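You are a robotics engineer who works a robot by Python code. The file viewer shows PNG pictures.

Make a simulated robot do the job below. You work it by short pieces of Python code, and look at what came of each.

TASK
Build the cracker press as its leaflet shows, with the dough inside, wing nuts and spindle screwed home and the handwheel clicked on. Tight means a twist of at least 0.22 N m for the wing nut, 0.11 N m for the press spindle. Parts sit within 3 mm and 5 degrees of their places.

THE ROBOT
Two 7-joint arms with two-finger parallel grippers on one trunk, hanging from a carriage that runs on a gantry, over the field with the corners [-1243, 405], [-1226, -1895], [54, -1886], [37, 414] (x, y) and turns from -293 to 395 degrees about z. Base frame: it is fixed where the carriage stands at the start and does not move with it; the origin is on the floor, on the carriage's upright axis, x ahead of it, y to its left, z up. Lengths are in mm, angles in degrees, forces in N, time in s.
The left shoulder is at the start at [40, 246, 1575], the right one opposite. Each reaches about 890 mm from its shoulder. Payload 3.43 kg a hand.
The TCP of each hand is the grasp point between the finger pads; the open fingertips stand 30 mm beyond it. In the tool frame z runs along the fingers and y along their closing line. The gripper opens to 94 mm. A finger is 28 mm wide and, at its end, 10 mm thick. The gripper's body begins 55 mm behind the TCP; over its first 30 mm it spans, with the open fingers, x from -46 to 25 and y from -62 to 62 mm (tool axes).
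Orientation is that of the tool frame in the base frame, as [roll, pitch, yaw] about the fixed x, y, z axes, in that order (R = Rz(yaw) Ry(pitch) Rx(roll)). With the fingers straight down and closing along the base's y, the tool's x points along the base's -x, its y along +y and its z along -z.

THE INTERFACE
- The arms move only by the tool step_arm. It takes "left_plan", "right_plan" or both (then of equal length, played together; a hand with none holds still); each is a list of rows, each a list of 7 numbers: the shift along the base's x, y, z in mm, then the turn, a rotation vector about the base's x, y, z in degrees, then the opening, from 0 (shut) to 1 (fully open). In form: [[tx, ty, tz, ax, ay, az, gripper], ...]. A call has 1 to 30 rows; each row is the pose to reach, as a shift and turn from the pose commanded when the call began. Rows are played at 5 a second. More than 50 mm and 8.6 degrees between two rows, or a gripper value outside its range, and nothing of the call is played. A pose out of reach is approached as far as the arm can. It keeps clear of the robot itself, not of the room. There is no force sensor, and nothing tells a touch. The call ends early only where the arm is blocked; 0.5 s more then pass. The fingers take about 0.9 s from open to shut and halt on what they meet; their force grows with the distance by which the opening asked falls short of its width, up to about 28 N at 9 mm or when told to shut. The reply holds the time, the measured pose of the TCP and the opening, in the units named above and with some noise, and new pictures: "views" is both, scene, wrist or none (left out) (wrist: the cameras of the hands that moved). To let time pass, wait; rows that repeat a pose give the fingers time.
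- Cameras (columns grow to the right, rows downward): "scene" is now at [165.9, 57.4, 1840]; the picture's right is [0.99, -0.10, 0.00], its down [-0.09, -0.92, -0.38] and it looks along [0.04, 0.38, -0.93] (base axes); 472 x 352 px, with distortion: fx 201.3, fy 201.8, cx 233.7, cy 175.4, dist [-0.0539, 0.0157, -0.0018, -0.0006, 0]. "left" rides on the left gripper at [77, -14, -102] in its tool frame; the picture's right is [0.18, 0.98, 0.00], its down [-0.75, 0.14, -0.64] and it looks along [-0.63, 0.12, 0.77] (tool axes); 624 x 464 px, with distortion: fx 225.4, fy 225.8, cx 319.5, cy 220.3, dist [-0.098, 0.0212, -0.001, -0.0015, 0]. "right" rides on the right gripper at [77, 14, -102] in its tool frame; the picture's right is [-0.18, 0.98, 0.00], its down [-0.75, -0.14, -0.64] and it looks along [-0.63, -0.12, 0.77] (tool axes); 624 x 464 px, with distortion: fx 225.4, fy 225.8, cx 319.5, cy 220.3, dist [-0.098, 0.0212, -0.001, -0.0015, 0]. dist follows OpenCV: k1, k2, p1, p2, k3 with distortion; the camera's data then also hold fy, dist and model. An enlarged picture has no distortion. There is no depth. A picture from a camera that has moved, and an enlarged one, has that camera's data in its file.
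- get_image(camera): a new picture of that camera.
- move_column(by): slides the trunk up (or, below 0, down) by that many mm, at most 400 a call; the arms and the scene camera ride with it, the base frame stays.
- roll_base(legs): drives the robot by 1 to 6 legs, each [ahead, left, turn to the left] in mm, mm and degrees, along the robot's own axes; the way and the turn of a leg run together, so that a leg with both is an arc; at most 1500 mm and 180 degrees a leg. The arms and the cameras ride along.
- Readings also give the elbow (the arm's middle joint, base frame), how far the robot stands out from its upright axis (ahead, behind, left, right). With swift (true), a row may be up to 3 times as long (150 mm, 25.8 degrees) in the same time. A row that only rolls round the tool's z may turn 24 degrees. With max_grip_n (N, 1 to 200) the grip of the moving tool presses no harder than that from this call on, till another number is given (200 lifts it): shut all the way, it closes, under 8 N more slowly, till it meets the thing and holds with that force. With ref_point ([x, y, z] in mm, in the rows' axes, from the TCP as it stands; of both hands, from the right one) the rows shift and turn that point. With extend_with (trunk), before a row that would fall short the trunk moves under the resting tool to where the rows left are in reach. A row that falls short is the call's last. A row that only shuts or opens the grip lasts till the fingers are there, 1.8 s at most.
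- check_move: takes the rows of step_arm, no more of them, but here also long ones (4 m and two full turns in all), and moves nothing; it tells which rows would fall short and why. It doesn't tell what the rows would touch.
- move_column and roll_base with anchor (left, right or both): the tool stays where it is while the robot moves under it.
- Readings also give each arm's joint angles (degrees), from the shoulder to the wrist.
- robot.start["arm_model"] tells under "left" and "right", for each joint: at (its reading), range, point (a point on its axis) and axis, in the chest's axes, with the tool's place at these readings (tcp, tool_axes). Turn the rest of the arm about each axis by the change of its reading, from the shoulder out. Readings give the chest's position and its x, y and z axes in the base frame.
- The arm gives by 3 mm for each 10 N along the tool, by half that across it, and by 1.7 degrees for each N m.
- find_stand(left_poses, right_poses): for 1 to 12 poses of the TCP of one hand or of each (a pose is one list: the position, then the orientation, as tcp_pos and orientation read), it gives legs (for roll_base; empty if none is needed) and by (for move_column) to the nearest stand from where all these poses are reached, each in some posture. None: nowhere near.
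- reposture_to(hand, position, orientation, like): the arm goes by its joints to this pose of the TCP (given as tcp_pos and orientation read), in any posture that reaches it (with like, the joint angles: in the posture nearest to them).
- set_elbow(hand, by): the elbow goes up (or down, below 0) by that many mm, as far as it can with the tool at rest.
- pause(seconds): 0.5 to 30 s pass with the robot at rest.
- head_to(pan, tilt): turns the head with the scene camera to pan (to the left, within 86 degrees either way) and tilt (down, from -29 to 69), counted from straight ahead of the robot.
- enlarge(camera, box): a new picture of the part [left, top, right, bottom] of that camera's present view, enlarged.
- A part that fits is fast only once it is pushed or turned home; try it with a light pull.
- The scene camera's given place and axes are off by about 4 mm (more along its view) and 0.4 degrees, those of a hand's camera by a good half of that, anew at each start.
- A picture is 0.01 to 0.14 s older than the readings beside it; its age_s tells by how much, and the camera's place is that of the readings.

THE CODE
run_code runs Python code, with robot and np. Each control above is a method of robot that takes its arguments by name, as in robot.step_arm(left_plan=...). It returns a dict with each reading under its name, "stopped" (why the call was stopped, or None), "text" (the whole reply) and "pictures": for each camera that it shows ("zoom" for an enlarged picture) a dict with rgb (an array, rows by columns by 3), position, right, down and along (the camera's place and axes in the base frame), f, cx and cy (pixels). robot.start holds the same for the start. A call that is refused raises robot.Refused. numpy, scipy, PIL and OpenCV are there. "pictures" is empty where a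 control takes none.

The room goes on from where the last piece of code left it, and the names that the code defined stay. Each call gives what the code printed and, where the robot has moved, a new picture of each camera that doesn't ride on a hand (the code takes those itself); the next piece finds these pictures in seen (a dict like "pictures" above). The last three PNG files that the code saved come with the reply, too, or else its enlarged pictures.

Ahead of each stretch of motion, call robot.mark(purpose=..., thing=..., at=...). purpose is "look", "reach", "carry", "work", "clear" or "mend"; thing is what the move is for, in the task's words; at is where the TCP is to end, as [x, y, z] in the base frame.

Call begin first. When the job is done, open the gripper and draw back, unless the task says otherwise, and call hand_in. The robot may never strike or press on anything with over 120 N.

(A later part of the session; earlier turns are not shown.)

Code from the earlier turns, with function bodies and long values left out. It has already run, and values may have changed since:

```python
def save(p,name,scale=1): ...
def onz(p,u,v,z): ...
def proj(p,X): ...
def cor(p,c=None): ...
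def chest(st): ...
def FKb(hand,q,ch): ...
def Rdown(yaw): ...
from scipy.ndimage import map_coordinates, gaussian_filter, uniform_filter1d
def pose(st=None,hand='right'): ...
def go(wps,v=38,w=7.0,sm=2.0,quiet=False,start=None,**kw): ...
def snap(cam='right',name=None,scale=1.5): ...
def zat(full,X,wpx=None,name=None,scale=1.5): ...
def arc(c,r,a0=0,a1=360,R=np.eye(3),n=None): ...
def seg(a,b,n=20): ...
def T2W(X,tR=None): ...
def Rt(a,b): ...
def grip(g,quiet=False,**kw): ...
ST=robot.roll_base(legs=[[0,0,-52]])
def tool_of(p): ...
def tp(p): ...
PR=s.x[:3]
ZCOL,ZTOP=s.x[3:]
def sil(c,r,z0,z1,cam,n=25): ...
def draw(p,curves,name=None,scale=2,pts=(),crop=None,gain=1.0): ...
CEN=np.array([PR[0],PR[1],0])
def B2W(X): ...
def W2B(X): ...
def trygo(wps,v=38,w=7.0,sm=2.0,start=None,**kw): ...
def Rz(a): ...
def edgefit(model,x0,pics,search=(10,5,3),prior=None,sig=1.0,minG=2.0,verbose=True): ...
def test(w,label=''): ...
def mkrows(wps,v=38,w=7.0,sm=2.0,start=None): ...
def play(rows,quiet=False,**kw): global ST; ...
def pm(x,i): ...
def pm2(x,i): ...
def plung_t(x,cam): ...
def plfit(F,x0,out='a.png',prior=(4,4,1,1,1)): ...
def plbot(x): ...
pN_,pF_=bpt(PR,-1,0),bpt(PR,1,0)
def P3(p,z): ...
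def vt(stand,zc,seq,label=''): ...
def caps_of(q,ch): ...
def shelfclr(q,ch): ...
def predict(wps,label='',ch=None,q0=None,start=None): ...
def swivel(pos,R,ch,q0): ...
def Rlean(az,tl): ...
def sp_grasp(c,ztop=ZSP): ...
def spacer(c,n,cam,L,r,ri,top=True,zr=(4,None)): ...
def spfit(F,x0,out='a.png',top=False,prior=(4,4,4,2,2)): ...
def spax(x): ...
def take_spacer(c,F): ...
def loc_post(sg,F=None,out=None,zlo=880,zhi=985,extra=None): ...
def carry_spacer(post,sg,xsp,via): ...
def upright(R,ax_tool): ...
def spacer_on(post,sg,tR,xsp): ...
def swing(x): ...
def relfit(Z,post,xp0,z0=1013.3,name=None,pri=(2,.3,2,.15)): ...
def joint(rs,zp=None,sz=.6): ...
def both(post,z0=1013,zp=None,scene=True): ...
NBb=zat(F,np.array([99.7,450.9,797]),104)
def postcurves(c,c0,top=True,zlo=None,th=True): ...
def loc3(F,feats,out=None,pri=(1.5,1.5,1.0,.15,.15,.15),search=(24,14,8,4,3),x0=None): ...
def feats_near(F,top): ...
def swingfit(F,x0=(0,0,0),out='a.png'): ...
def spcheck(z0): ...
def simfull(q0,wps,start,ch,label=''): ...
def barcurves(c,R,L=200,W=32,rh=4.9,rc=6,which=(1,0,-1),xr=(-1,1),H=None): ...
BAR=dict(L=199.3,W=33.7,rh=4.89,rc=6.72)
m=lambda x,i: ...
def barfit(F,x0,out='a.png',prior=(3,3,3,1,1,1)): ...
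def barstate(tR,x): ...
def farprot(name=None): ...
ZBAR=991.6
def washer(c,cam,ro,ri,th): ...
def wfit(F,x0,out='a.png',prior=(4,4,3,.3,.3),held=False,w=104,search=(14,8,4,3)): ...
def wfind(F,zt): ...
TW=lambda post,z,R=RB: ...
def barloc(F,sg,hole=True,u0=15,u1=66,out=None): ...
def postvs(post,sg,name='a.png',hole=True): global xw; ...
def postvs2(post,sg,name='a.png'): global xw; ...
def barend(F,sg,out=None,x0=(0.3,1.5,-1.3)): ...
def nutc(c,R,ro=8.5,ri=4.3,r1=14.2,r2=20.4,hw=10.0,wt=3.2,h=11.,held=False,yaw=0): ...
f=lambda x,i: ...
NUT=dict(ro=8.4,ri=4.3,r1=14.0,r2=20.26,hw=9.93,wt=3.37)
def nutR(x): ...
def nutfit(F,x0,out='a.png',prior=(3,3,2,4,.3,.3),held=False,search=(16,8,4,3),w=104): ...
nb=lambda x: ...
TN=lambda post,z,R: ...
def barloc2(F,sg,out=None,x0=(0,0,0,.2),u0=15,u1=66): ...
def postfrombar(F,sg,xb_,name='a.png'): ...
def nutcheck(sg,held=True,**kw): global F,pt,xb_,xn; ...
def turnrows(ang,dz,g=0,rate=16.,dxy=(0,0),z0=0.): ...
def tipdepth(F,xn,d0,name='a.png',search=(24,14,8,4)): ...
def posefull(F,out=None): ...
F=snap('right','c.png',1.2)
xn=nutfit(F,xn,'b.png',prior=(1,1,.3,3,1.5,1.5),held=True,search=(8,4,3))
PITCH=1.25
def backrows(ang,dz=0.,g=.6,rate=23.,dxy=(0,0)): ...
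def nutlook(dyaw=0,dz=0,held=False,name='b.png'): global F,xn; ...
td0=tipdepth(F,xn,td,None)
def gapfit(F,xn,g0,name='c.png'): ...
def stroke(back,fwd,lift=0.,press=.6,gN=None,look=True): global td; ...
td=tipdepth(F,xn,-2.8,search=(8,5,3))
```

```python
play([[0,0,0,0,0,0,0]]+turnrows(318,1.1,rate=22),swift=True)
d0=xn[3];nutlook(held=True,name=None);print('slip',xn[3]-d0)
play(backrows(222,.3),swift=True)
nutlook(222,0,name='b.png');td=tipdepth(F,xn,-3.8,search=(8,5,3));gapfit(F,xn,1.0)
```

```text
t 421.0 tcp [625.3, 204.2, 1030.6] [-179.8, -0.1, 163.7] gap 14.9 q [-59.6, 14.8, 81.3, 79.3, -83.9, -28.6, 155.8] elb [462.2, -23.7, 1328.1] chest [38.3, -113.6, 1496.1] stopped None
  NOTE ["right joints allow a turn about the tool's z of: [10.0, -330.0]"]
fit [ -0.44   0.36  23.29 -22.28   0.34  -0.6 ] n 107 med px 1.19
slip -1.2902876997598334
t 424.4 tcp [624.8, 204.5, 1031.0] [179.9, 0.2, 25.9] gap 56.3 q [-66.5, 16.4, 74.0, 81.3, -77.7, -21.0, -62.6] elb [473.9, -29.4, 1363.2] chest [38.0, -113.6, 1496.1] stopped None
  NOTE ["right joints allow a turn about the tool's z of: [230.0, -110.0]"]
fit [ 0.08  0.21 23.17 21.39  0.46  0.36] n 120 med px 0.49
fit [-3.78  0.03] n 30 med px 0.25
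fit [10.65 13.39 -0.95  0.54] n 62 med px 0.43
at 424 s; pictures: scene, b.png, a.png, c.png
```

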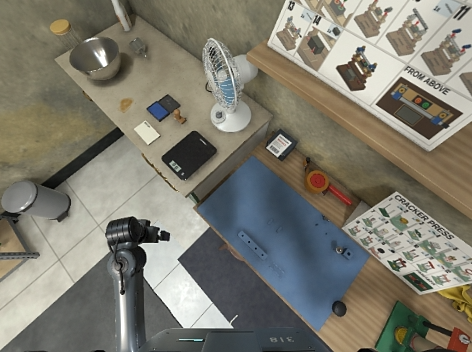

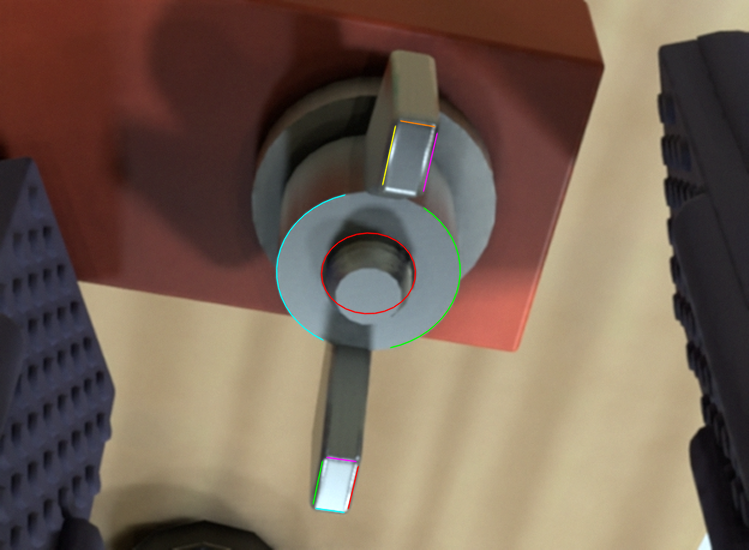

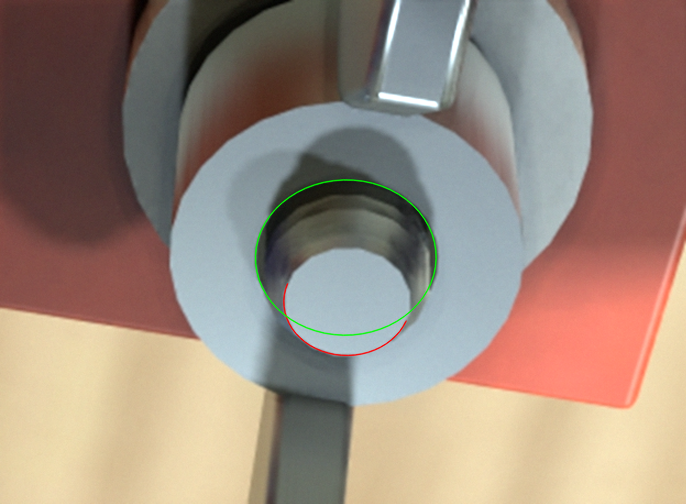

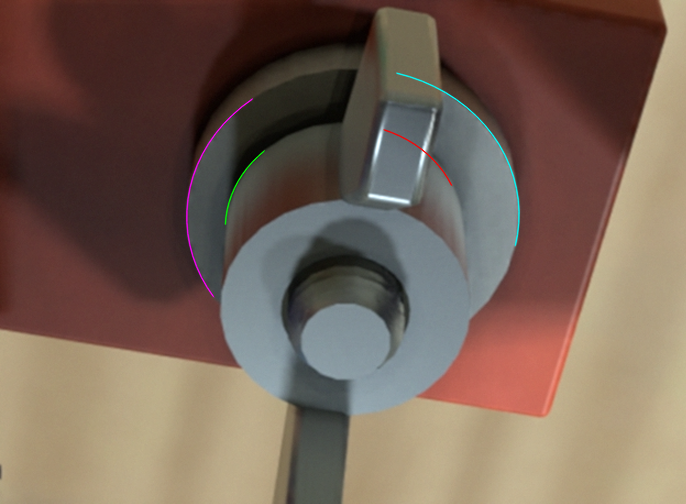

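```python
YC=[None]
def yaw_now(): return ST['right_orientation'][2]
def step(ang,rate=18,dz=None):
    global xn
    y0=yaw_now();j0=ST['right_joint angles'][6];d0=xn[3]
    play(turnrows(ang,PITCH*ang/360 if dz is None else dz,rate=rate),swift=True,quiet=True)
    nutlook(held=True);lag=(yaw_now()-(y0-ang)+180)%360-180
    print('turned',ang,'lag',round(lag,2),'slip',round(xn[3]-d0,1),'delta',round(xn[3],1),'gap',ST['right_finger_gap'],'tcp',ST['right_tcp_pos'],ST['right_orientation'],'j7',ST['right_joint angles'][6],ST['stopped'])
    return lag,xn[3]-d0
grip(0,quiet=True)
for a in (130,46,46):
    lag,sl=step(a)
    if lag>.45 or sl<-2.5 or ST['stopped']: break
```

```text
fit [-0.39 -0.18 23.76 20.79  0.01 -0.45] n 112 med px 0.63
turned 130 lag -0.2 slip -0.6 delta 20.8 gap 14.7 tcp [625.2, 204.4, 1030.4] [179.8, 0.1, -104.2] j7 64.8 None
fit [-0.48 -0.1  23.8  21.7   1.49 -1.2 ] n 111 med px 1.08
turned 46 lag 0.3 slip 0.9 delta 21.7 gap 14.8 tcp [625.3, 204.3, 1030.3] [179.9, 0.1, -149.9] j7 110.7 None
fit [-0.85 -0.46 24.51 22.05  1.47  0.03] n 111 med px 0.83
turned 46 lag 0.0 slip 0.3 delta 22.0 gap 14.7 tcp [625.3, 204.1, 1030.1] [179.7, 0.0, 164.1] j7 155.5 None
at 431 s; pictures: scene, b.png
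```

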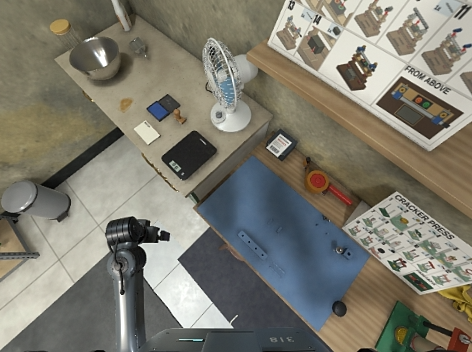

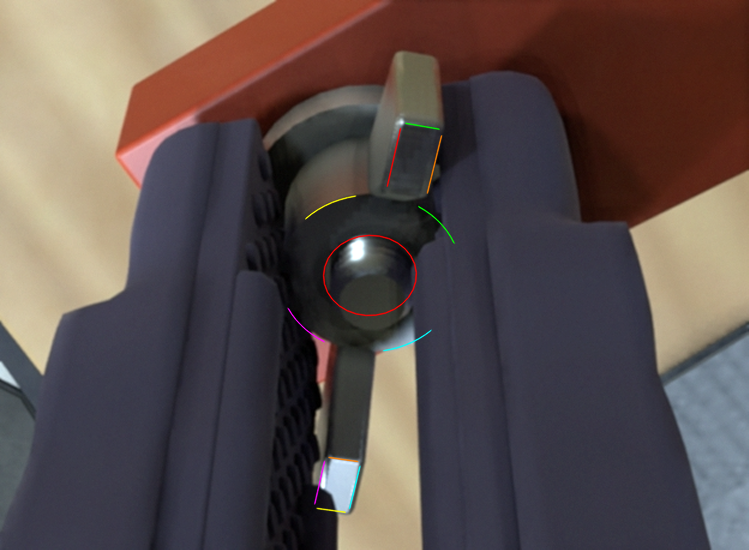

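```python
play(backrows(180,.2),swift=True)
nutlook(180,0,name='c.png');td=tipdepth(F,xn,-4.55,search=(8,5,3));gapfit(F,xn,.5,None)
grip(0,quiet=True)
for a in (45,45,45,45):
    lag,sl=step(a)
    if lag>.45 or sl<-2.5 or ST['stopped']: break
```

```text
t 433.9 tcp [623.9, 203.4, 1031.4] [179.9, 0.2, -16.2] gap 56.5 q [-66.4, 16.3, 74.3, 81.1, -77.9, -20.9, -20.7] elb [474.9, -32.2, 1360.3] chest [37.0, -115.8, 1496.5] stopped None
  NOTE ["right joints allow a turn about the tool's z of: [190.0, -150.0]"]
fit [-0.3  -0.69 24.01 22.02 -0.13  0.21] n 119 med px 0.46
fit [-4.45  0.09] n 30 med px 0.33
fit [10.8  12.83 -0.61  0.32] n 59 med px 0.45
fit [-0.45 -0.2  24.27 20.71  0.15 -0.12] n 109 med px 0.91
turned 45 lag 0.1 slip -1.3 delta 20.7 gap 14.8 tcp [624.0, 204.0, 1030.0] [-179.9, 0.2, -61.0] j7 21.1 None
fit [-0.76 -0.18 24.81 20.41  0.1  -0.22] n 108 med px 0.56
turned 45 lag -0.2 slip -0.3 delta 20.4 gap 14.8 tcp [623.8, 204.0, 1029.8] [-180.0, 0.1, -106.2] j7 66.4 None
fit [-0.65 -0.12 24.65 21.25  1.32  0.34] n 111 med px 0.73
turned 45 lag -0.1 slip 0.8 delta 21.3 gap 14.8 tcp [623.6, 204.1, 1029.7] [-179.9, 0.1, -151.3] j7 111.9 None
fit [-1.2  -0.12 24.8  17.91  0.64  0.26] n 110 med px 0.61
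turned 45 lag 0.7 slip -3.3 delta 17.9 gap 15.2 tcp [621.8, 203.7, 1029.7] [179.7, -0.1, 164.4] j7 155.0 None
at 440 s; pictures: scene, c.png, a.png, b.png
```

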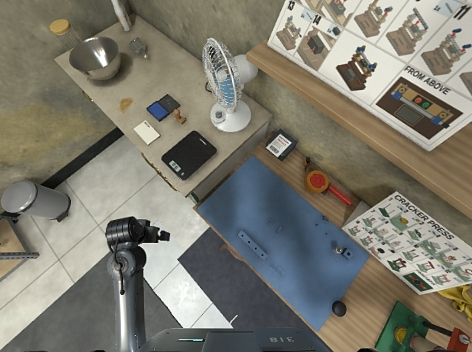

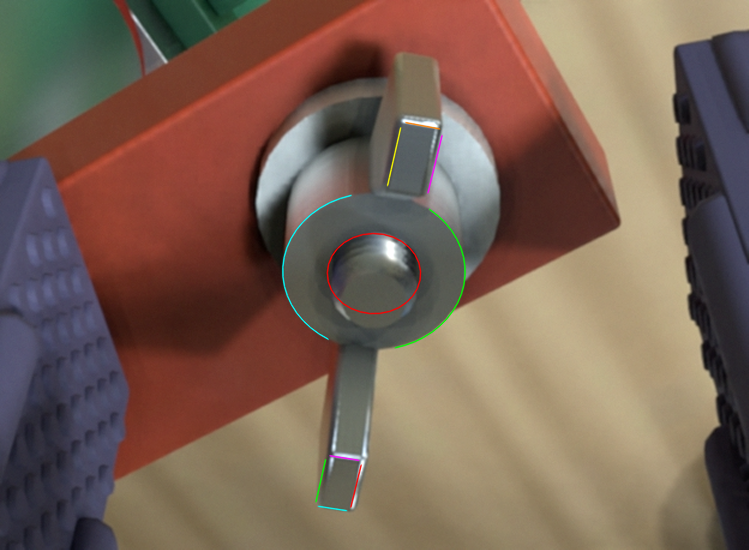

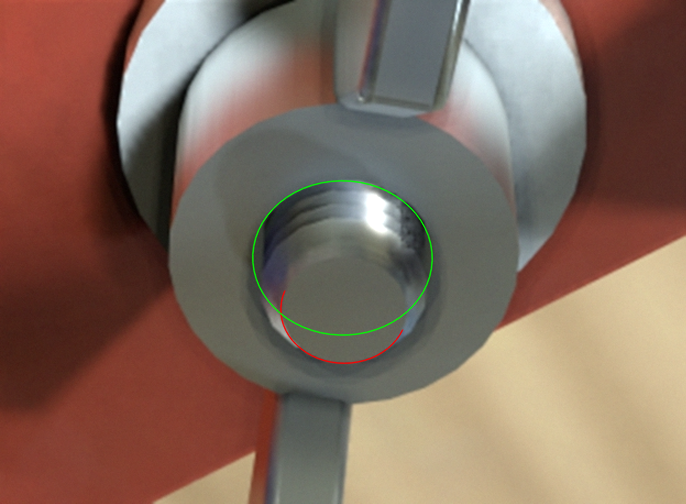

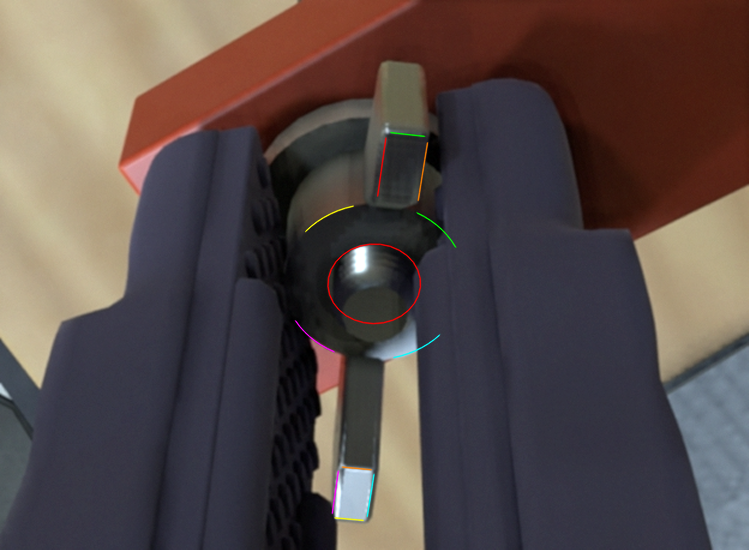

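```python
def yawavg(n=6):
    o=[]
    for i in range(n):
        p=robot.get_image(camera='right')['pictures']['right'];R=tool_of(p)[1];o.append(np.degrees(np.arctan2(R[1,0],R[0,0])))
    return np.round(o,2)
print(yawavg())
lag,sl=step(9,rate=5,dz=0);print(yawavg())
```

```text
[164.27 164.27 164.27 164.27 164.27 164.27]
fit [-2.27 -0.25 25.6  19.22  0.52 -1.36] n 110 med px 1.21
turned 9 lag -0.4 slip 1.3 delta 19.2 gap 15.9 tcp [621.4, 204.0, 1029.6] [179.8, -0.3, 155.0] j7 164.3 None
[155.05 155.05 155.05 155.05 155.05 155.05]
at 441 s; pictures: scene, b.png
```

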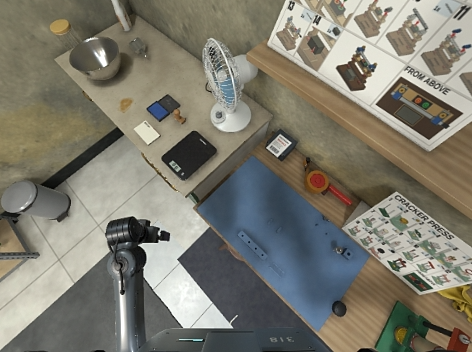

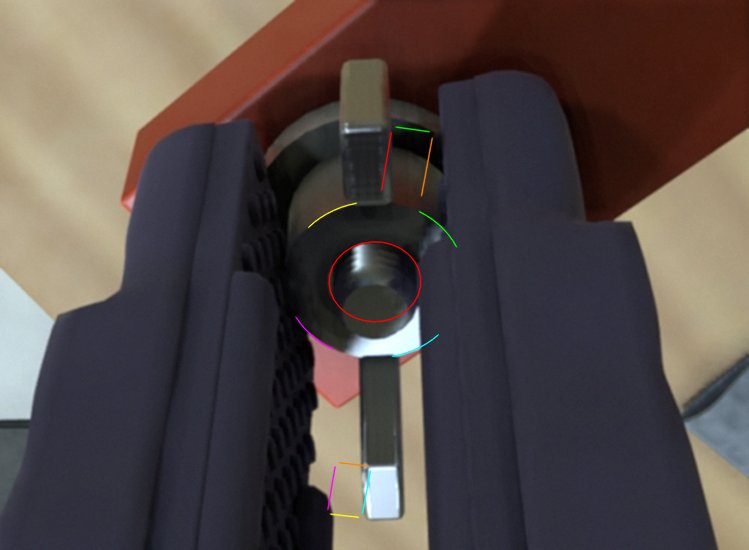

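```python
xn[3]=9;nutlook(held=True,name=None);print(xn)
B=180-22-xn[3];play(backrows(B,0),swift=True)
nutlook(B,0,name='b.png');td=tipdepth(F,xn,-5.1,search=(8,5,3));Fref=F;save(F,'c.png',1.2)
```

```text
fit [-2.19 -0.36 25.33  7.79 -0.7  -0.43] n 111 med px 0.58
[-2.19 -0.36 25.33  7.79 -0.7  -0.43]
t 444.2 tcp [624.4, 204.5, 1029.9] [179.8, 0.0, -54.9] gap 55.6 q [-66.5, 16.5, 73.9, 81.1, -77.6, -20.8, 18.2] elb [475.6, -27.8, 1365.3] chest [37.5, -115.0, 1496.7] stopped None
  NOTE ["right joints allow a turn about the tool's z of: [150.0, -190.0]"]
fit [  0.01   0.29  23.94 -21.66  -0.17   0.01] n 120 med px 0.45
fit [-5.06  0.07] n 30 med px 0.22
at 444 s; pictures: scene, b.png, a.png, c.png
```

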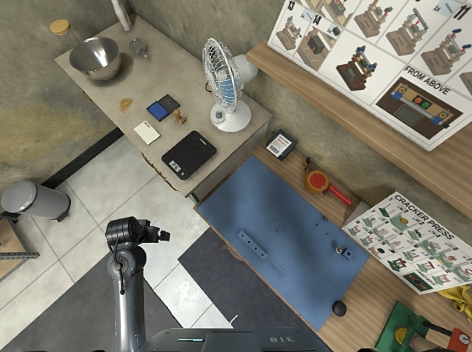

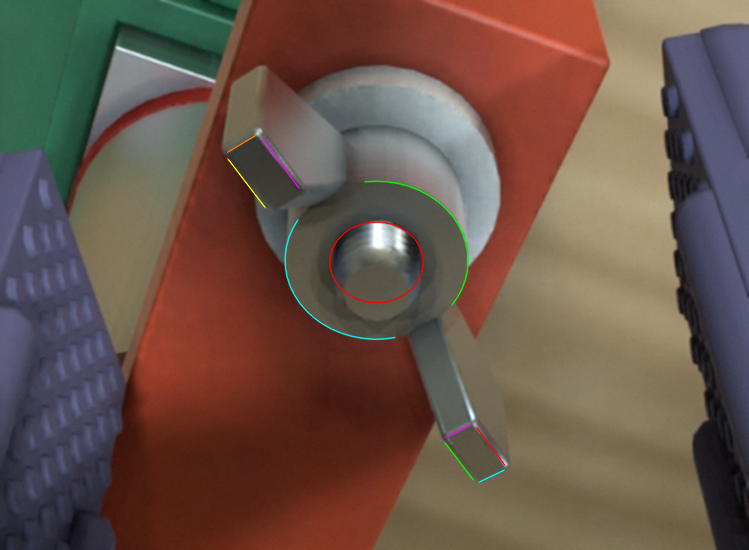

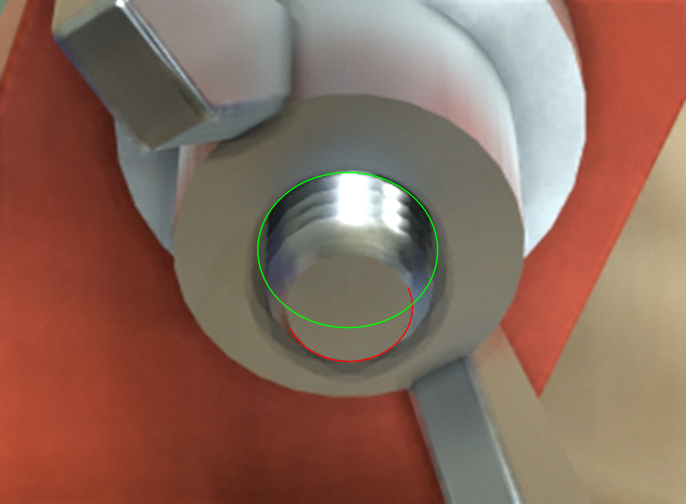

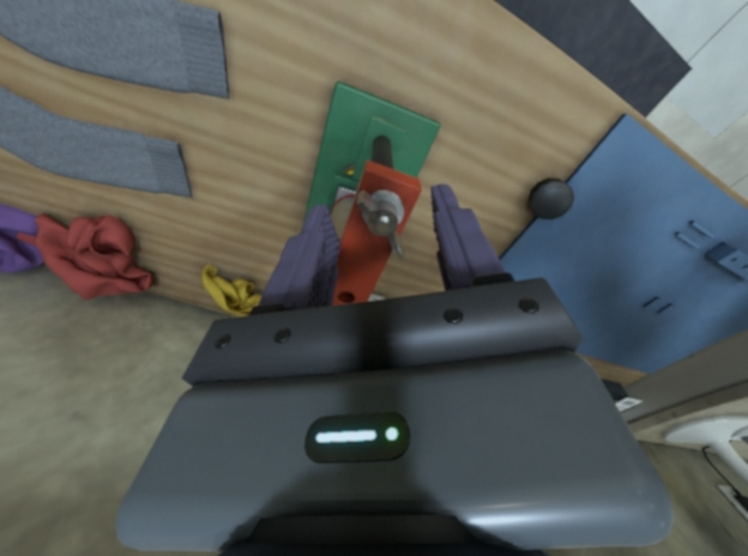

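```python
def fkyaw():
    R=FKb('right',ST['right_joint angles'],chest(ST))[1];return np.degrees(np.arctan2(R[1,0],R[0,0]))
def wrap(a): return (a+180)%360-180
def tighten(steps,gN=20,maxgap=1.8,maxlag=1.1):
    global xn
    y0=yaw_now();f0=fkyaw();grip(0,quiet=True,max_grip_n=gN);g0=ST['right_finger_gap'];tot=0;d0=xn[3]
    print('closed: gap',g0,'lag',round(wrap(yaw_now()-y0),2),round(wrap(fkyaw()-f0),2))
    for a in steps:
        play([[0,0,0,0,0,-a/2,0],[0,0,0,0,0,-a,0]] if a>4 else [[0,0,0,0,0,-a,0]],quiet=True);tot+=a
        best=None;Fx=snap('right');P_=tp(zat(Fx,T2W(xn[:3],tool_of(Fx)),104));f=lambda x,i:nutc(np.array(x[:3]),nutR(x),**NUT,held=True)
        im=gaussian_filter(np.asarray(P_['rgb'],float),(1,1,0));G=np.sqrt(sum(np.gradient(im[...,k],axis=ax)**2 for k in range(3) for ax in (0,1)))
        for dy in np.arange(-a-2,2.1,1.):
            for dx in (-1,-.5,0,.5,1):
                x=xn.copy();x[3]+=dy;x[0]+=dx;x[1]=-.15;uv=proj(cor(P_),np.vstack(f(x,0)));s=np.minimum(map_coordinates(G,[uv[:,1],uv[:,0]],order=1),8).mean()
                if best is None or s>best[0]: best=(s,x)
        xn=edgefit(f,best[1],[P_],search=(8,4,3),prior=(1,1,.5,3,.7,.7),minG=.3,verbose=False);draw(P_,f(xn,0),'b.png',1.2,gain=1.6)
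        l1,l2=wrap(yaw_now()-y0+tot),wrap(fkyaw()-f0+tot);g=ST['right_finger_gap']
        print('turned',tot,'lag',round(l1,2),round(l2,2),'gap',g,'delta',round(xn[3],1),'nut turned',round(tot-l2+xn[3]-d0,1),ST['right_tcp_pos'],ST['stopped'])
        if g-g0>maxgap or (l1+l2)/2>maxlag or ST['stopped']: break
tighten([6,3,3,3,3,3])
```

```text
closed: gap 15.1 lag 0.2 0.09
turned 6 lag 1.0 1.04 gap 15.2 delta -22.1 nut turned 4.6 [624.1, 204.4, 1030.0] None
turned 9 lag 0.9 0.94 gap 15.2 delta -22.6 nut turned 7.1 [624.1, 204.3, 1030.0] None
turned 12 lag 1.1 1.08 gap 15.3 delta -23.8 nut turned 8.7 [624.0, 204.3, 1030.0] None
turned 15 lag 1.1 1.03 gap 15.3 delta -24.1 nut turned 11.5 [624.1, 204.3, 1030.0] None
turned 18 lag 1.1 1.02 gap 15.8 delta -25.3 nut turned 13.3 [624.1, 204.3, 1030.0] None
turned 21 lag 1.5 1.61 gap 15.8 delta -25.1 nut turned 15.9 [624.1, 204.3, 1030.0] None
at 451 s; pictures: scene, b.png
```

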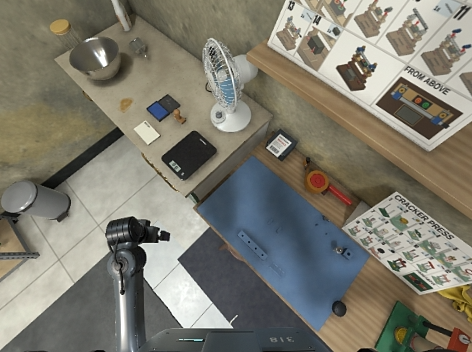

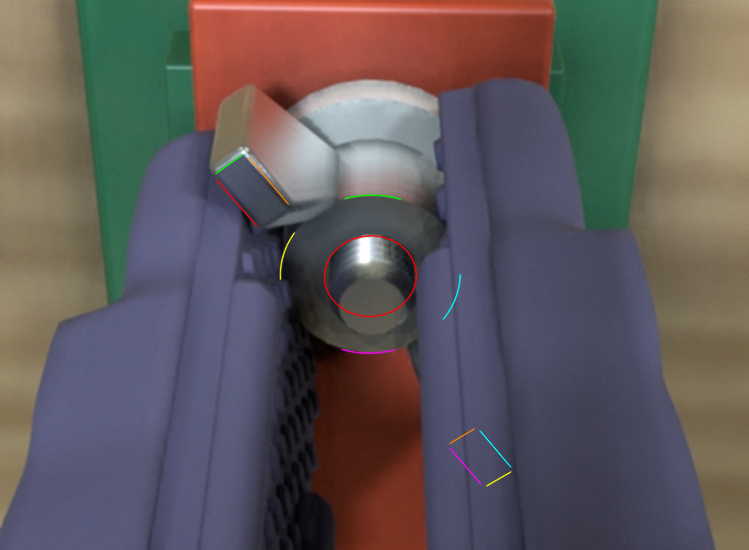

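```python
y0=yaw_now();f0=fkyaw();d0=xn[3];Fa=snap('right')
robot.mark(purpose='clear',thing='wing nut',at=[624.,204.,1065.])
grip(.6);print('spring-back',wrap(yaw_now()-y0),wrap(fkyaw()-f0))
nutlook(0,0,name='b.png');print('delta',d0,'->',xn[3],'nut yaw',yaw_now()-xn[3])
def baryaw(F,sg):
    Z=zat(F,np.ravel(B2W([sg*70,0,ZBAR])),200)
    def f(x,i):
        R=Rz(PR[2]+x[3]);c=np.array([CEN[0]+x[0],CEN[1]+x[1],ZBAR+x[2]])+Rz(PR[2])@[sg*80,0,0]
        return [seg(np.array([sg*u0,s*BAR['W']/2,0]),np.array([sg*u1,s*BAR['W']/2,0]),20)@R.T+c for s in (1,-1) for u0,u1 in ((-70,-25),(0,18))]+[seg(np.array([sg*19.65,-14,0]),np.array([sg*19.65,14,0]),20)@R.T+c]
    x=edgefit(f,[.3,1.5,-1.3,0],[Z],search=(16,10,6,4,3),prior=[3,3,.5,3],minG=1);draw(Z,f(x,0),'a.png',1.2);return x
baryaw(F,-1)
```

```text
t 452.4 tcp [624.8, 203.8, 1029.4] [-180.0, 0.1, -76.1] gap 56.5 q [-64.3, 15.8, 76.2, 80.4, -79.4, -23.1, 37.8] elb [472.1, -28.9, 1349.3] chest [37.5, -115.0, 1496.7] stopped None
  NOTE ["right joints allow a turn about the tool's z of: [130.0, -210.0]"]
spring-back -1.6999999999999886 -1.71296598710137
fit [ -0.12   0.7   23.31 -25.12   0.01   0.11] n 120 med px 0.32
delta -25.134303950968135 -> -25.122456491284197 nut yaw -50.9775435087158
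fit [ 0.47  2.25 -0.58 -0.07] n 100 med px 0.24
at 452 s; pictures: scene, b.png, a.png
```

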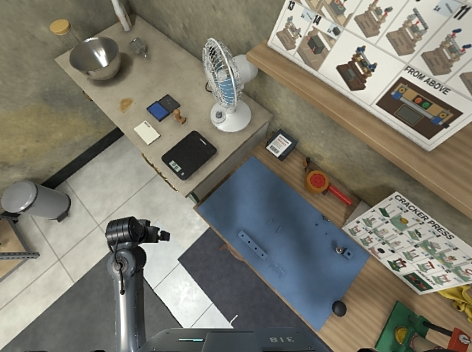

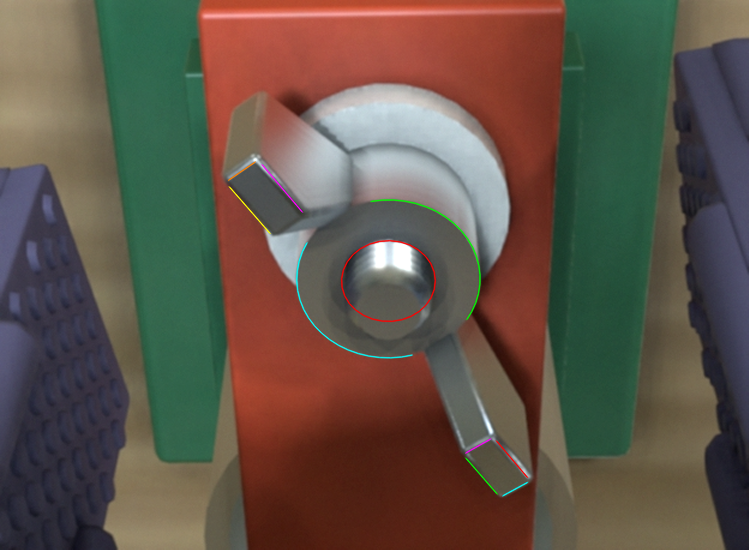

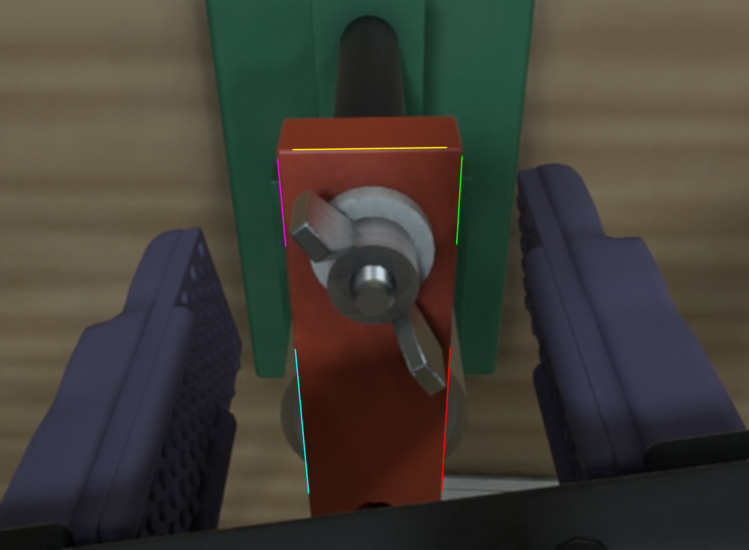

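```python
S=snap('scene');NBs=zat(S,np.array([99.7,450.9,797]),40,'a.png')
c=onz(cor(NBb),308,246,797);print(c)
f=lambda x,i:[k*[1,1,-1]@Rz(x[3]).T+x[:3] for k in nutc(np.zeros(3),np.eye(3),**NUT)]
x=edgefit(f,[*c,0],[NBb],search=(14,8,4,3),prior=[3,3,2,10],minG=.3);draw(NBb,f(x,0),'b.png',1.3,gain=1.6);NB=x[:3].copy();yB=x[3]
t,R=pose();RB_=Rdown(yB)
w=[(t+[0,0,28],None,.6,10),(t+[-24,8,31],None,.55,14),((480,270,1020),Rdown(295),.45),((240,370,930),Rdown(335),.36),(NB+[12,-8,80],RB_,.36),(NB+[0,0,52],RB_,.36,14)]
predict(w);test(w)
```

```text
[101.43 452.65 797.  ]
fit [100.39 451.19 798.97  -2.51] n 120 med px 0.24
 end q [ -0.  31.  -0.  68. -58. -52.   9.] | shelf (105, 'j5') q [-57.  17.  63. 104. -83. -34.  53.] | min [-66.  15.  -0.  68. -84. -54.   9.] max [ -0.  32.  79. 106. -58. -22.  53.]
 24 every row is in reach
at 452 s; pictures: scene, a.png, b.png
```

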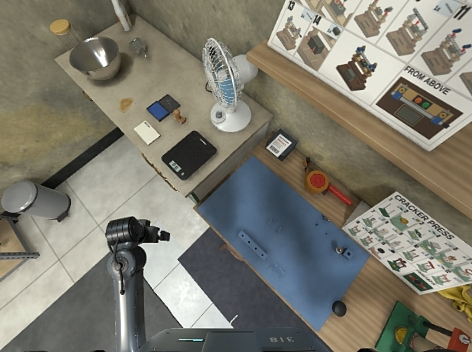

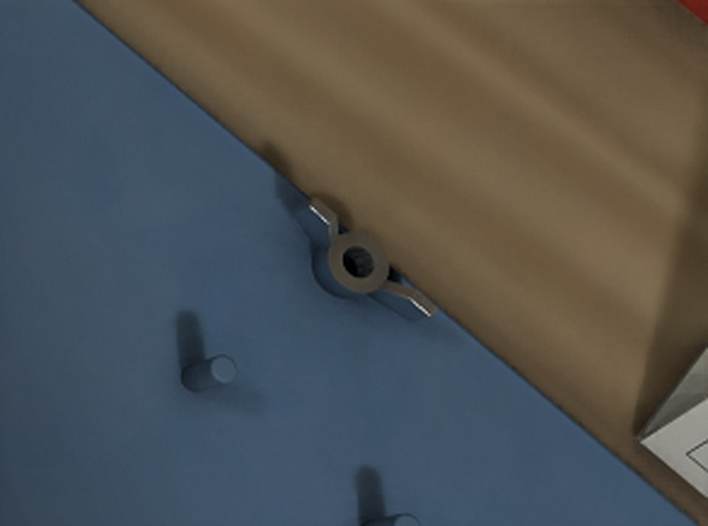

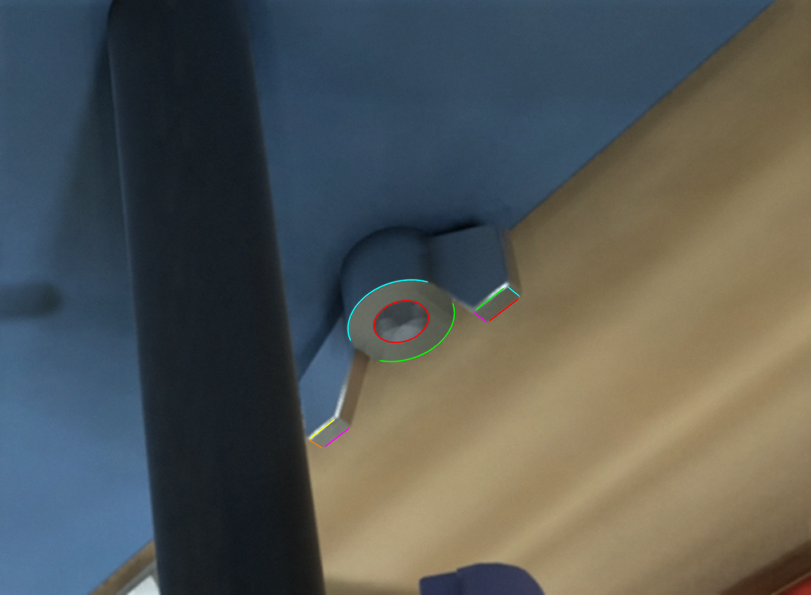

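```python
robot.mark(purpose='reach',thing='wing nut',at=[100.5,451.5,820.])
go(w,v=40,sm=1.7)
F=snap('right','b.png',1.2);t,R=tool_of(F);c=R.T@(np.array([100.9,451.9,797.5])-t)
def nutfind(F,x0,held=False,rx=4,ry=4,ryaw=4):
    P_=tp(zat(F,T2W(x0[:3],tool_of(F)),104));im=gaussian_filter(np.asarray(P_['rgb'],float),(1.5,1.5,0));G=np.sqrt(sum(np.gradient(im[...,k],axis=ax)**2 for k in range(3) for ax in (0,1)));best=None
    for dx in np.arange(-rx,rx+.01,.5):
        for dy in np.arange(-ry,ry+.01,.5):
            for da in np.arange(-ryaw,ryaw+.01,2.):
                x=np.array(x0,float);x[0]+=dx;x[1]+=dy;x[3]+=da;uv=proj(cor(P_),np.vstack(nutc(x[:3],nutR(x),**NUT,held=held)));s=np.minimum(map_coordinates(G,[uv[:,1],uv[:,0]],order=1),6).mean()
                if best is None or s>best[0]: best=(s,x)
    return best[1]
xn=nutfit(F,nutfind(F,[*c,0,0,0]),search=(10,6,4,3),prior=(3,3,2,4,1,1));print(T2W(xn[:3],(t,R)))
```

```text
t 457.4 tcp [98.9, 452.2, 852.1] [-179.9, -0.1, -2.3] gap 34.6 q [1.5, 36.1, -8.7, 68.1, -58.4, -46.6, 16.5] elb [298.4, 250.0, 1218.9] chest [37.4, -115.0, 1496.9] stopped None
  NOTE ["right joints allow a turn about the tool's z of: [360.0, -230.0]"]
fit [-0.47 -0.33 53.47 -0.66 -0.19 -0.13] n 120 med px 0.19
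[ 97.78 451.44 797.65]
at 457 s; pictures: scene, b.png, a.png
```

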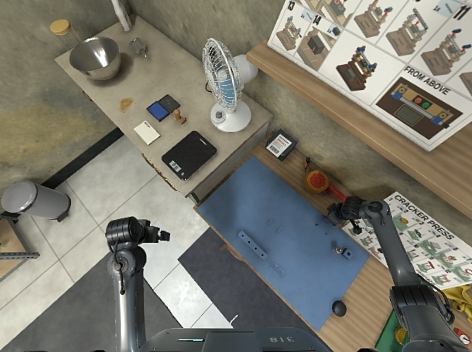

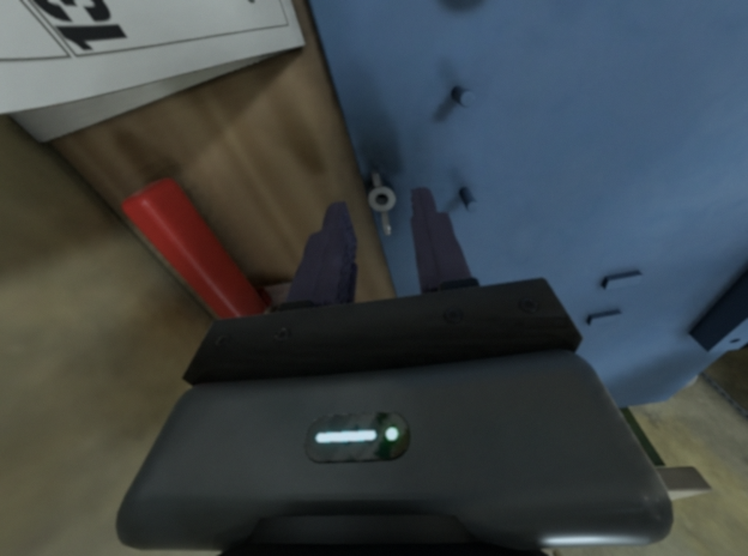

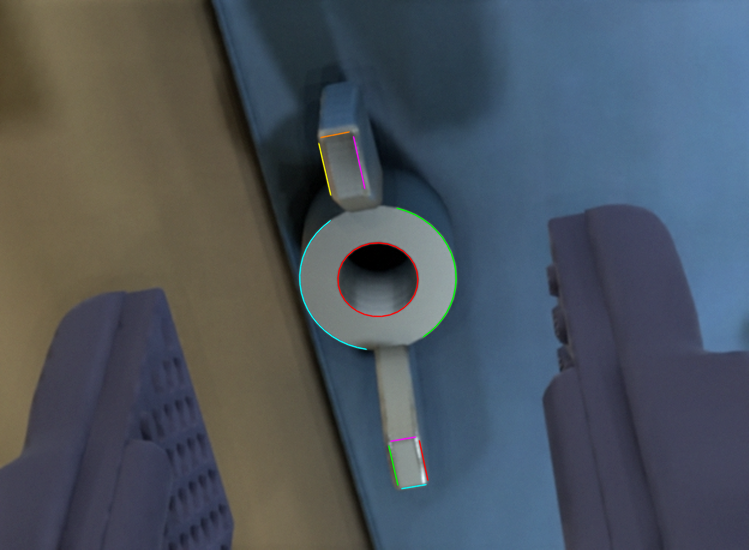

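```python
d=R@(xn[:3]-[0,-.2,23.5]);print(d)
play([[*(d*[.8,.8,k]),0,0,0,.36] for k in (.35,.65,.88,1)])
F=snap('right');xn=nutfit(F,nutfind(F,[0,-.2,23.5,-.6,0,0],rx=2,ry=2,ryaw=0),'b.png',search=(10,6,4,3))
if np.hypot(xn[0],xn[1])<2 and abs(xn[2]-23.5)<1.2:
    grip(0,max_grip_n=200)
    F=snap('right');xn=nutfit(F,nutfind(F,[xn[0],-.1,*xn[2:]],True,1,1,2),prior=(2,2,1,4,2,2),held=True,search=(8,4,3))
t,R=pose();RF0=Rdown(134)
w=[(t+[0,-2,42],None,0,14),((200,385,915),Rdown(15),0),((440,325,1005),Rdown(85),0),(TN(pF_,1019,RF0)+[-55,-12,0],Rdown(120),0),(TN(pF_,1019,RF0)+[1,-1.5,0],RF0,0,14),(TN(pF_,1015,RF0)+[1,-1.5,0],RF0,0,4)]
predict(w);test(w);print(len(mkrows(w,32,9,1.7)))
```

```text
[ -0.41   0.17 -29.97]
t 458.5 tcp [98.7, 451.4, 820.7] [180.0, -0.1, -2.3] gap 34.6 q [3.9, 34.5, -12.3, 60.9, -51.6, -43.8, 10.5] elb [281.9, 254.9, 1215.7] chest [37.5, -115.1, 1496.9] stopped None
  NOTE ["right joints allow a turn about the tool's z of: [360.0, -260.0]"]
fit [-0.4  -0.29 22.21 -0.59 -0.06 -0.13] n 120 med px 0.23
 end q [ -66.   41.   66.   68.  -76.  -14. -158.] | shelf (22, 'j5') q [ -66.   40.   67.   73.  -77.  -15. -152.] | min [ -66.   33.  -12.   62.  -78.  -47. -158.] max [  4.  59.  67. 106. -51. -14.  19.]
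 29 every row is in reach
27
at 459 s; pictures: scene, b.png
```

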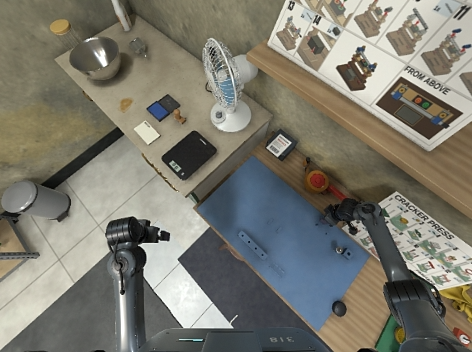

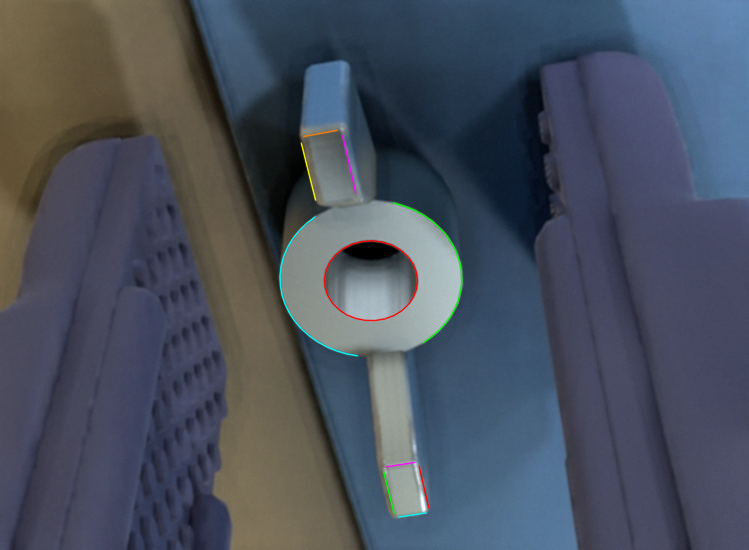

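```python
grip(0,max_grip_n=200)
F=snap('right');xn=nutfit(F,nutfind(F,[xn[0],-.1,*xn[2:]],True,1,1,2),prior=(2,2,1,4,2,2),held=True,search=(8,4,3))
t,R=pose()
w=[(t+[0,-2,42],None,0,14),((200,385,915),Rdown(15),0),((440,325,1005),Rdown(85),0),(TN(pF_,1019,RF0)+[-55,-12,0],Rdown(120),0),(TN(pF_,1019,RF0)+[1,-1.5,0],RF0,0,14),(TN(pF_,1015,RF0)+[1,-1.5,0],RF0,0,4)]
robot.mark(purpose='carry',thing='wing nut',at=[float(v) for v in TN(pF_,1000,RF0)])
trygo(w,v=32,w=7.5,sm=1.7);print(shelfclr(ST['right_joint angles'],chest(ST)))
F=snap('right','b.png',1.2);xn=nutfit(F,xn,prior=(1,1,.5,2,2,2),held=True,search=(8,4,3));print(W2B(T2W(nb(xn),tool_of(F))))
```

```text
t 459.5 tcp [98.5, 451.4, 820.7] [-179.9, 0.0, -2.3] gap 15.9 q [3.8, 34.5, -12.3, 60.9, -51.6, -43.8, 10.5] elb [281.9, 254.9, 1215.7] chest [37.4, -115.1, 1496.9] stopped None
  NOTE ["right joints allow a turn about the tool's z of: [360.0, -260.0]"]
fit [-0.5  -0.14 22.8  -0.58 -0.23 -0.41] n 112 med px 0.24
t 465.6 tcp [613.6, 363.9, 1049.4] [179.9, -0.1, 133.8] gap 15.9 q [-66.6, 41.3, 65.9, 68.6, -76.0, -13.1, -157.0] elb [506.8, 110.2, 1389.0] chest [37.3, -116.3, 1493.6] stopped None
  NOTE ["right joints allow a turn about the tool's z of: [330.0, -10.0]"]
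(26, 'j5')
fit [-0.22 -0.09 22.42  0.15 -0.08  0.81] n 112 med px 0.56
[[  77.91   -2.38 1016.25]]
at 466 s; pictures: scene, b.png, a.png
```

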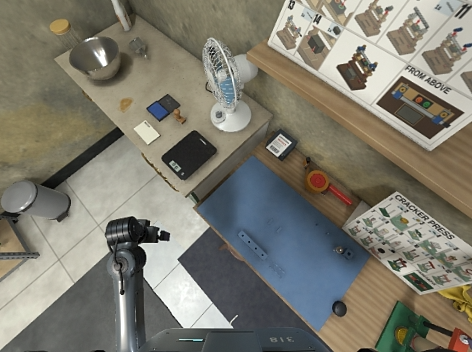

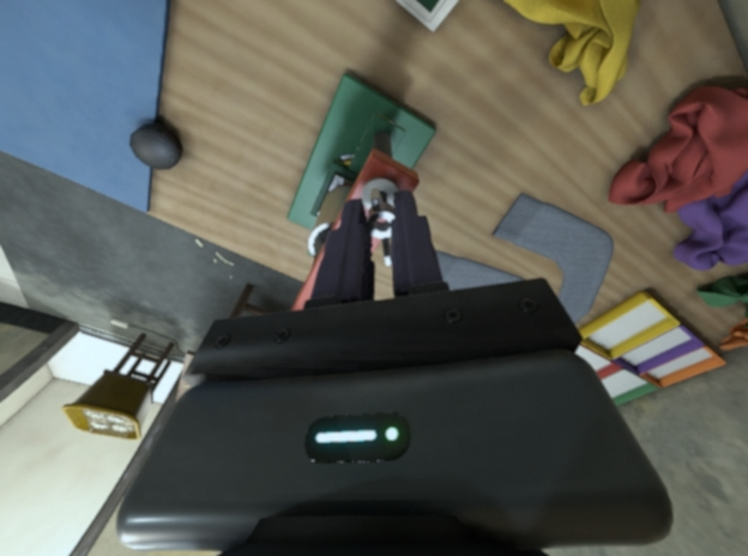

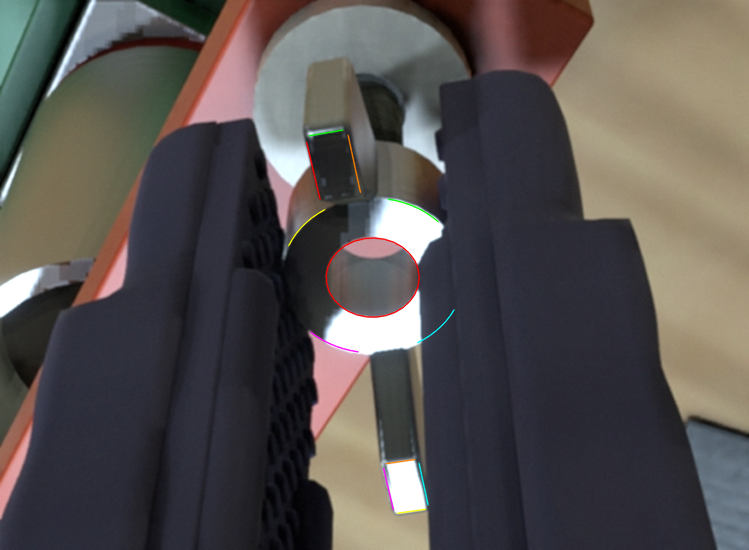

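```python
def postwasher(F,post,x0=None,name='a.png'):
    Z=zat(F,np.array(P3(post,1000)),70);cam=cor(Z)['position'];an=np.degrees(np.arctan2(*(cam-np.array(P3(post,0)))[[1,0]]))
    def f(x,i):
        c=np.array([post[0]+x[0],post[1]+x[1],995.6+x[2]]);p=c+[x[3],x[4],0]
        return [arc(c,12,an-65,an+85,n=40),arc(c,4.5,an-70,an+20,n=16),arc(p,3.85,an-70,an+10,n=12)]+[s for s in sil(p*[1,1,0],3.85,c[2]+.5,c[2]+5,cam,10) if proj(cor(Z),s)[0,0]>proj(cor(Z),p)[0,0]]
    if x0 is None:
        im=gaussian_filter(np.asarray(Z['rgb'],float),(1.5,1.5,0));G=np.sqrt(sum(np.gradient(im[...,k],axis=ax)**2 for k in range(3) for ax in (0,1)));best=None
        for dx in np.arange(-5,5.1,.3):
            for dy in np.arange(-5,5.1,.3):
                x=np.array([dx,dy,-1.3,0,0]);uv=proj(cor(Z),np.vstack(f(x,0)[:2]));s=np.minimum(map_coordinates(G,[uv[:,1],uv[:,0]],order=1),8).mean()
                if best is None or s>best[0]: best=(s,x)
        x0=best[1]
    x=edgefit(f,x0,[Z],search=(8,5,3),prior=[3,3,.5,.3,.3],minG=.5);draw(Z,f(x,0),name,1.3,gain=1.5)
    return np.array([post[0]+x[0]+x[3],post[1]+x[1]+x[4],ZTOP+x[2]]),x
pt,xw_=postwasher(F,pF_);print('post-nut',pt-T2W(nb(xn),tool_of(F)))
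S=snap('scene');Zs=zat(S,np.array(P3(pF_,1012)),36,'b.png')
```

```text
fit [ 1.65 -2.23 -1.56  0.36  0.03] n 78 med px 0.35
post-nut [-0.52 -0.28 -6.68]
at 466 s; pictures: a.png, b.png
```

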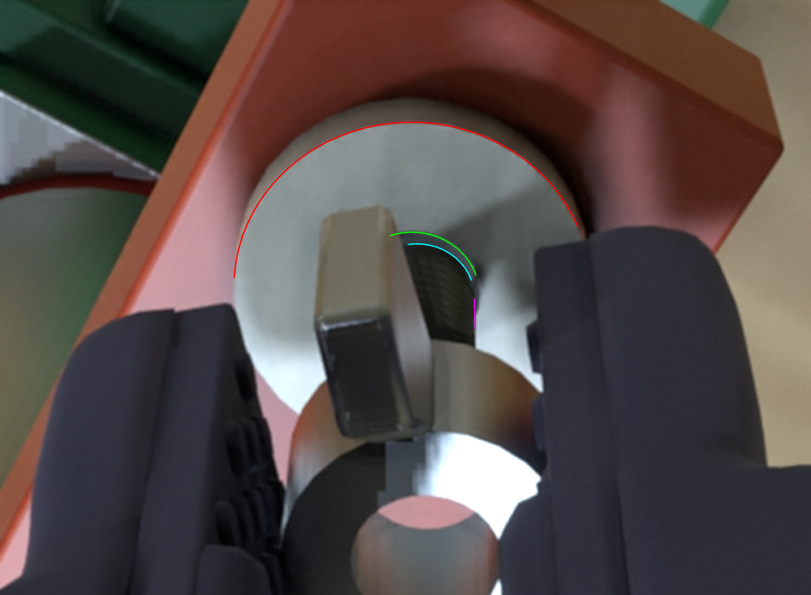

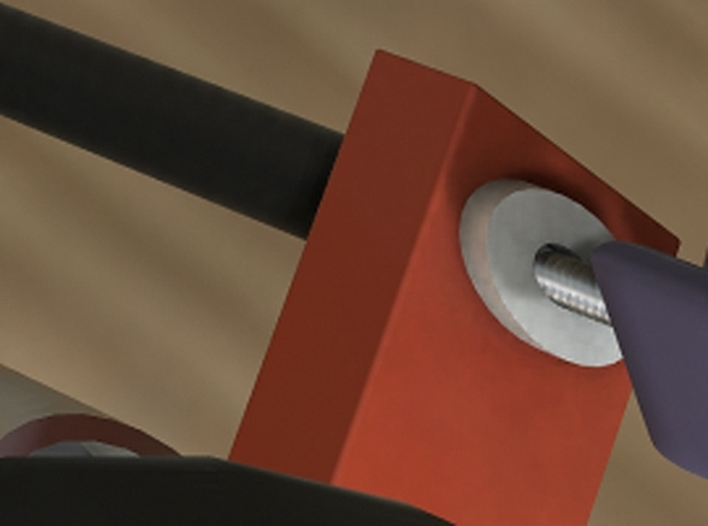

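```python
play([[-.3,-.15,-2.5,0,0,0,0],[-.3,-.15,-5,0,0,0,0]])
F=snap('right');pt,xw_=postwasher(F,pF_);d=pt-T2W(nb(xn),tool_of(F));print('post-nut',d)
```

```text
t 466.5 tcp [611.3, 363.1, 1043.7] [179.9, -0.1, 133.8] gap 15.9 q [-66.2, 41.2, 65.2, 68.4, -75.4, -13.2, -157.2] elb [506.0, 109.7, 1387.8] chest [37.3, -116.2, 1493.6] stopped None
  NOTE ["right joints allow a turn about the tool's z of: [330.0, -10.0]"]
fit [ 0.34 -0.18 -1.61  0.33  0.03] n 77 med px 0.42
post-nut [ 0.21  0.44 -1.67]
at 466 s; pictures: scene, a.png
```

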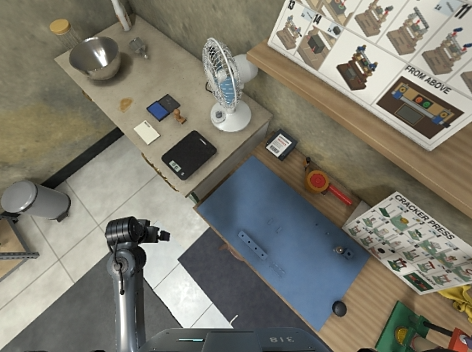

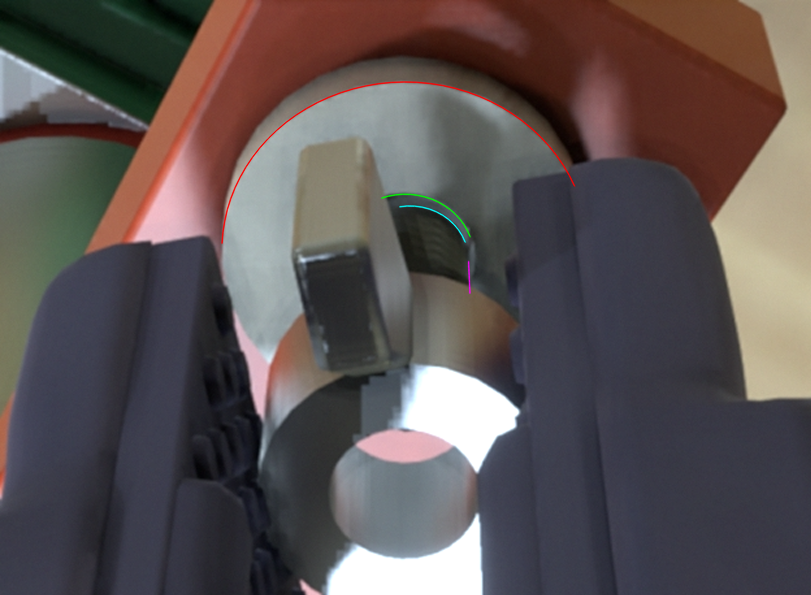

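```python
play([[.1,.2,-z,0,0,0,0] for z in (1.8,4,7,10,12,13.3)])
nutlook(held=True);td=tipdepth(F,xn,0.);print(td)
```

```text
t 467.8 tcp [613.1, 363.4, 1032.2] [180.0, -0.3, 133.8] gap 15.9 q [-65.1, 41.5, 63.4, 66.8, -74.0, -13.0, -158.2] elb [505.6, 113.9, 1382.1] chest [37.3, -116.0, 1493.8] stopped None
  NOTE ["right joints allow a turn about the tool's z of: [340.0, -10.0]"]
fit [ 0.   -0.06 22.54  1.56  0.52  0.62] n 112 med px 0.42
fit [-0.3   0.06] n 30 med px 0.27
-0.29883007748107554
at 468 s; pictures: scene, b.png, a.png
```

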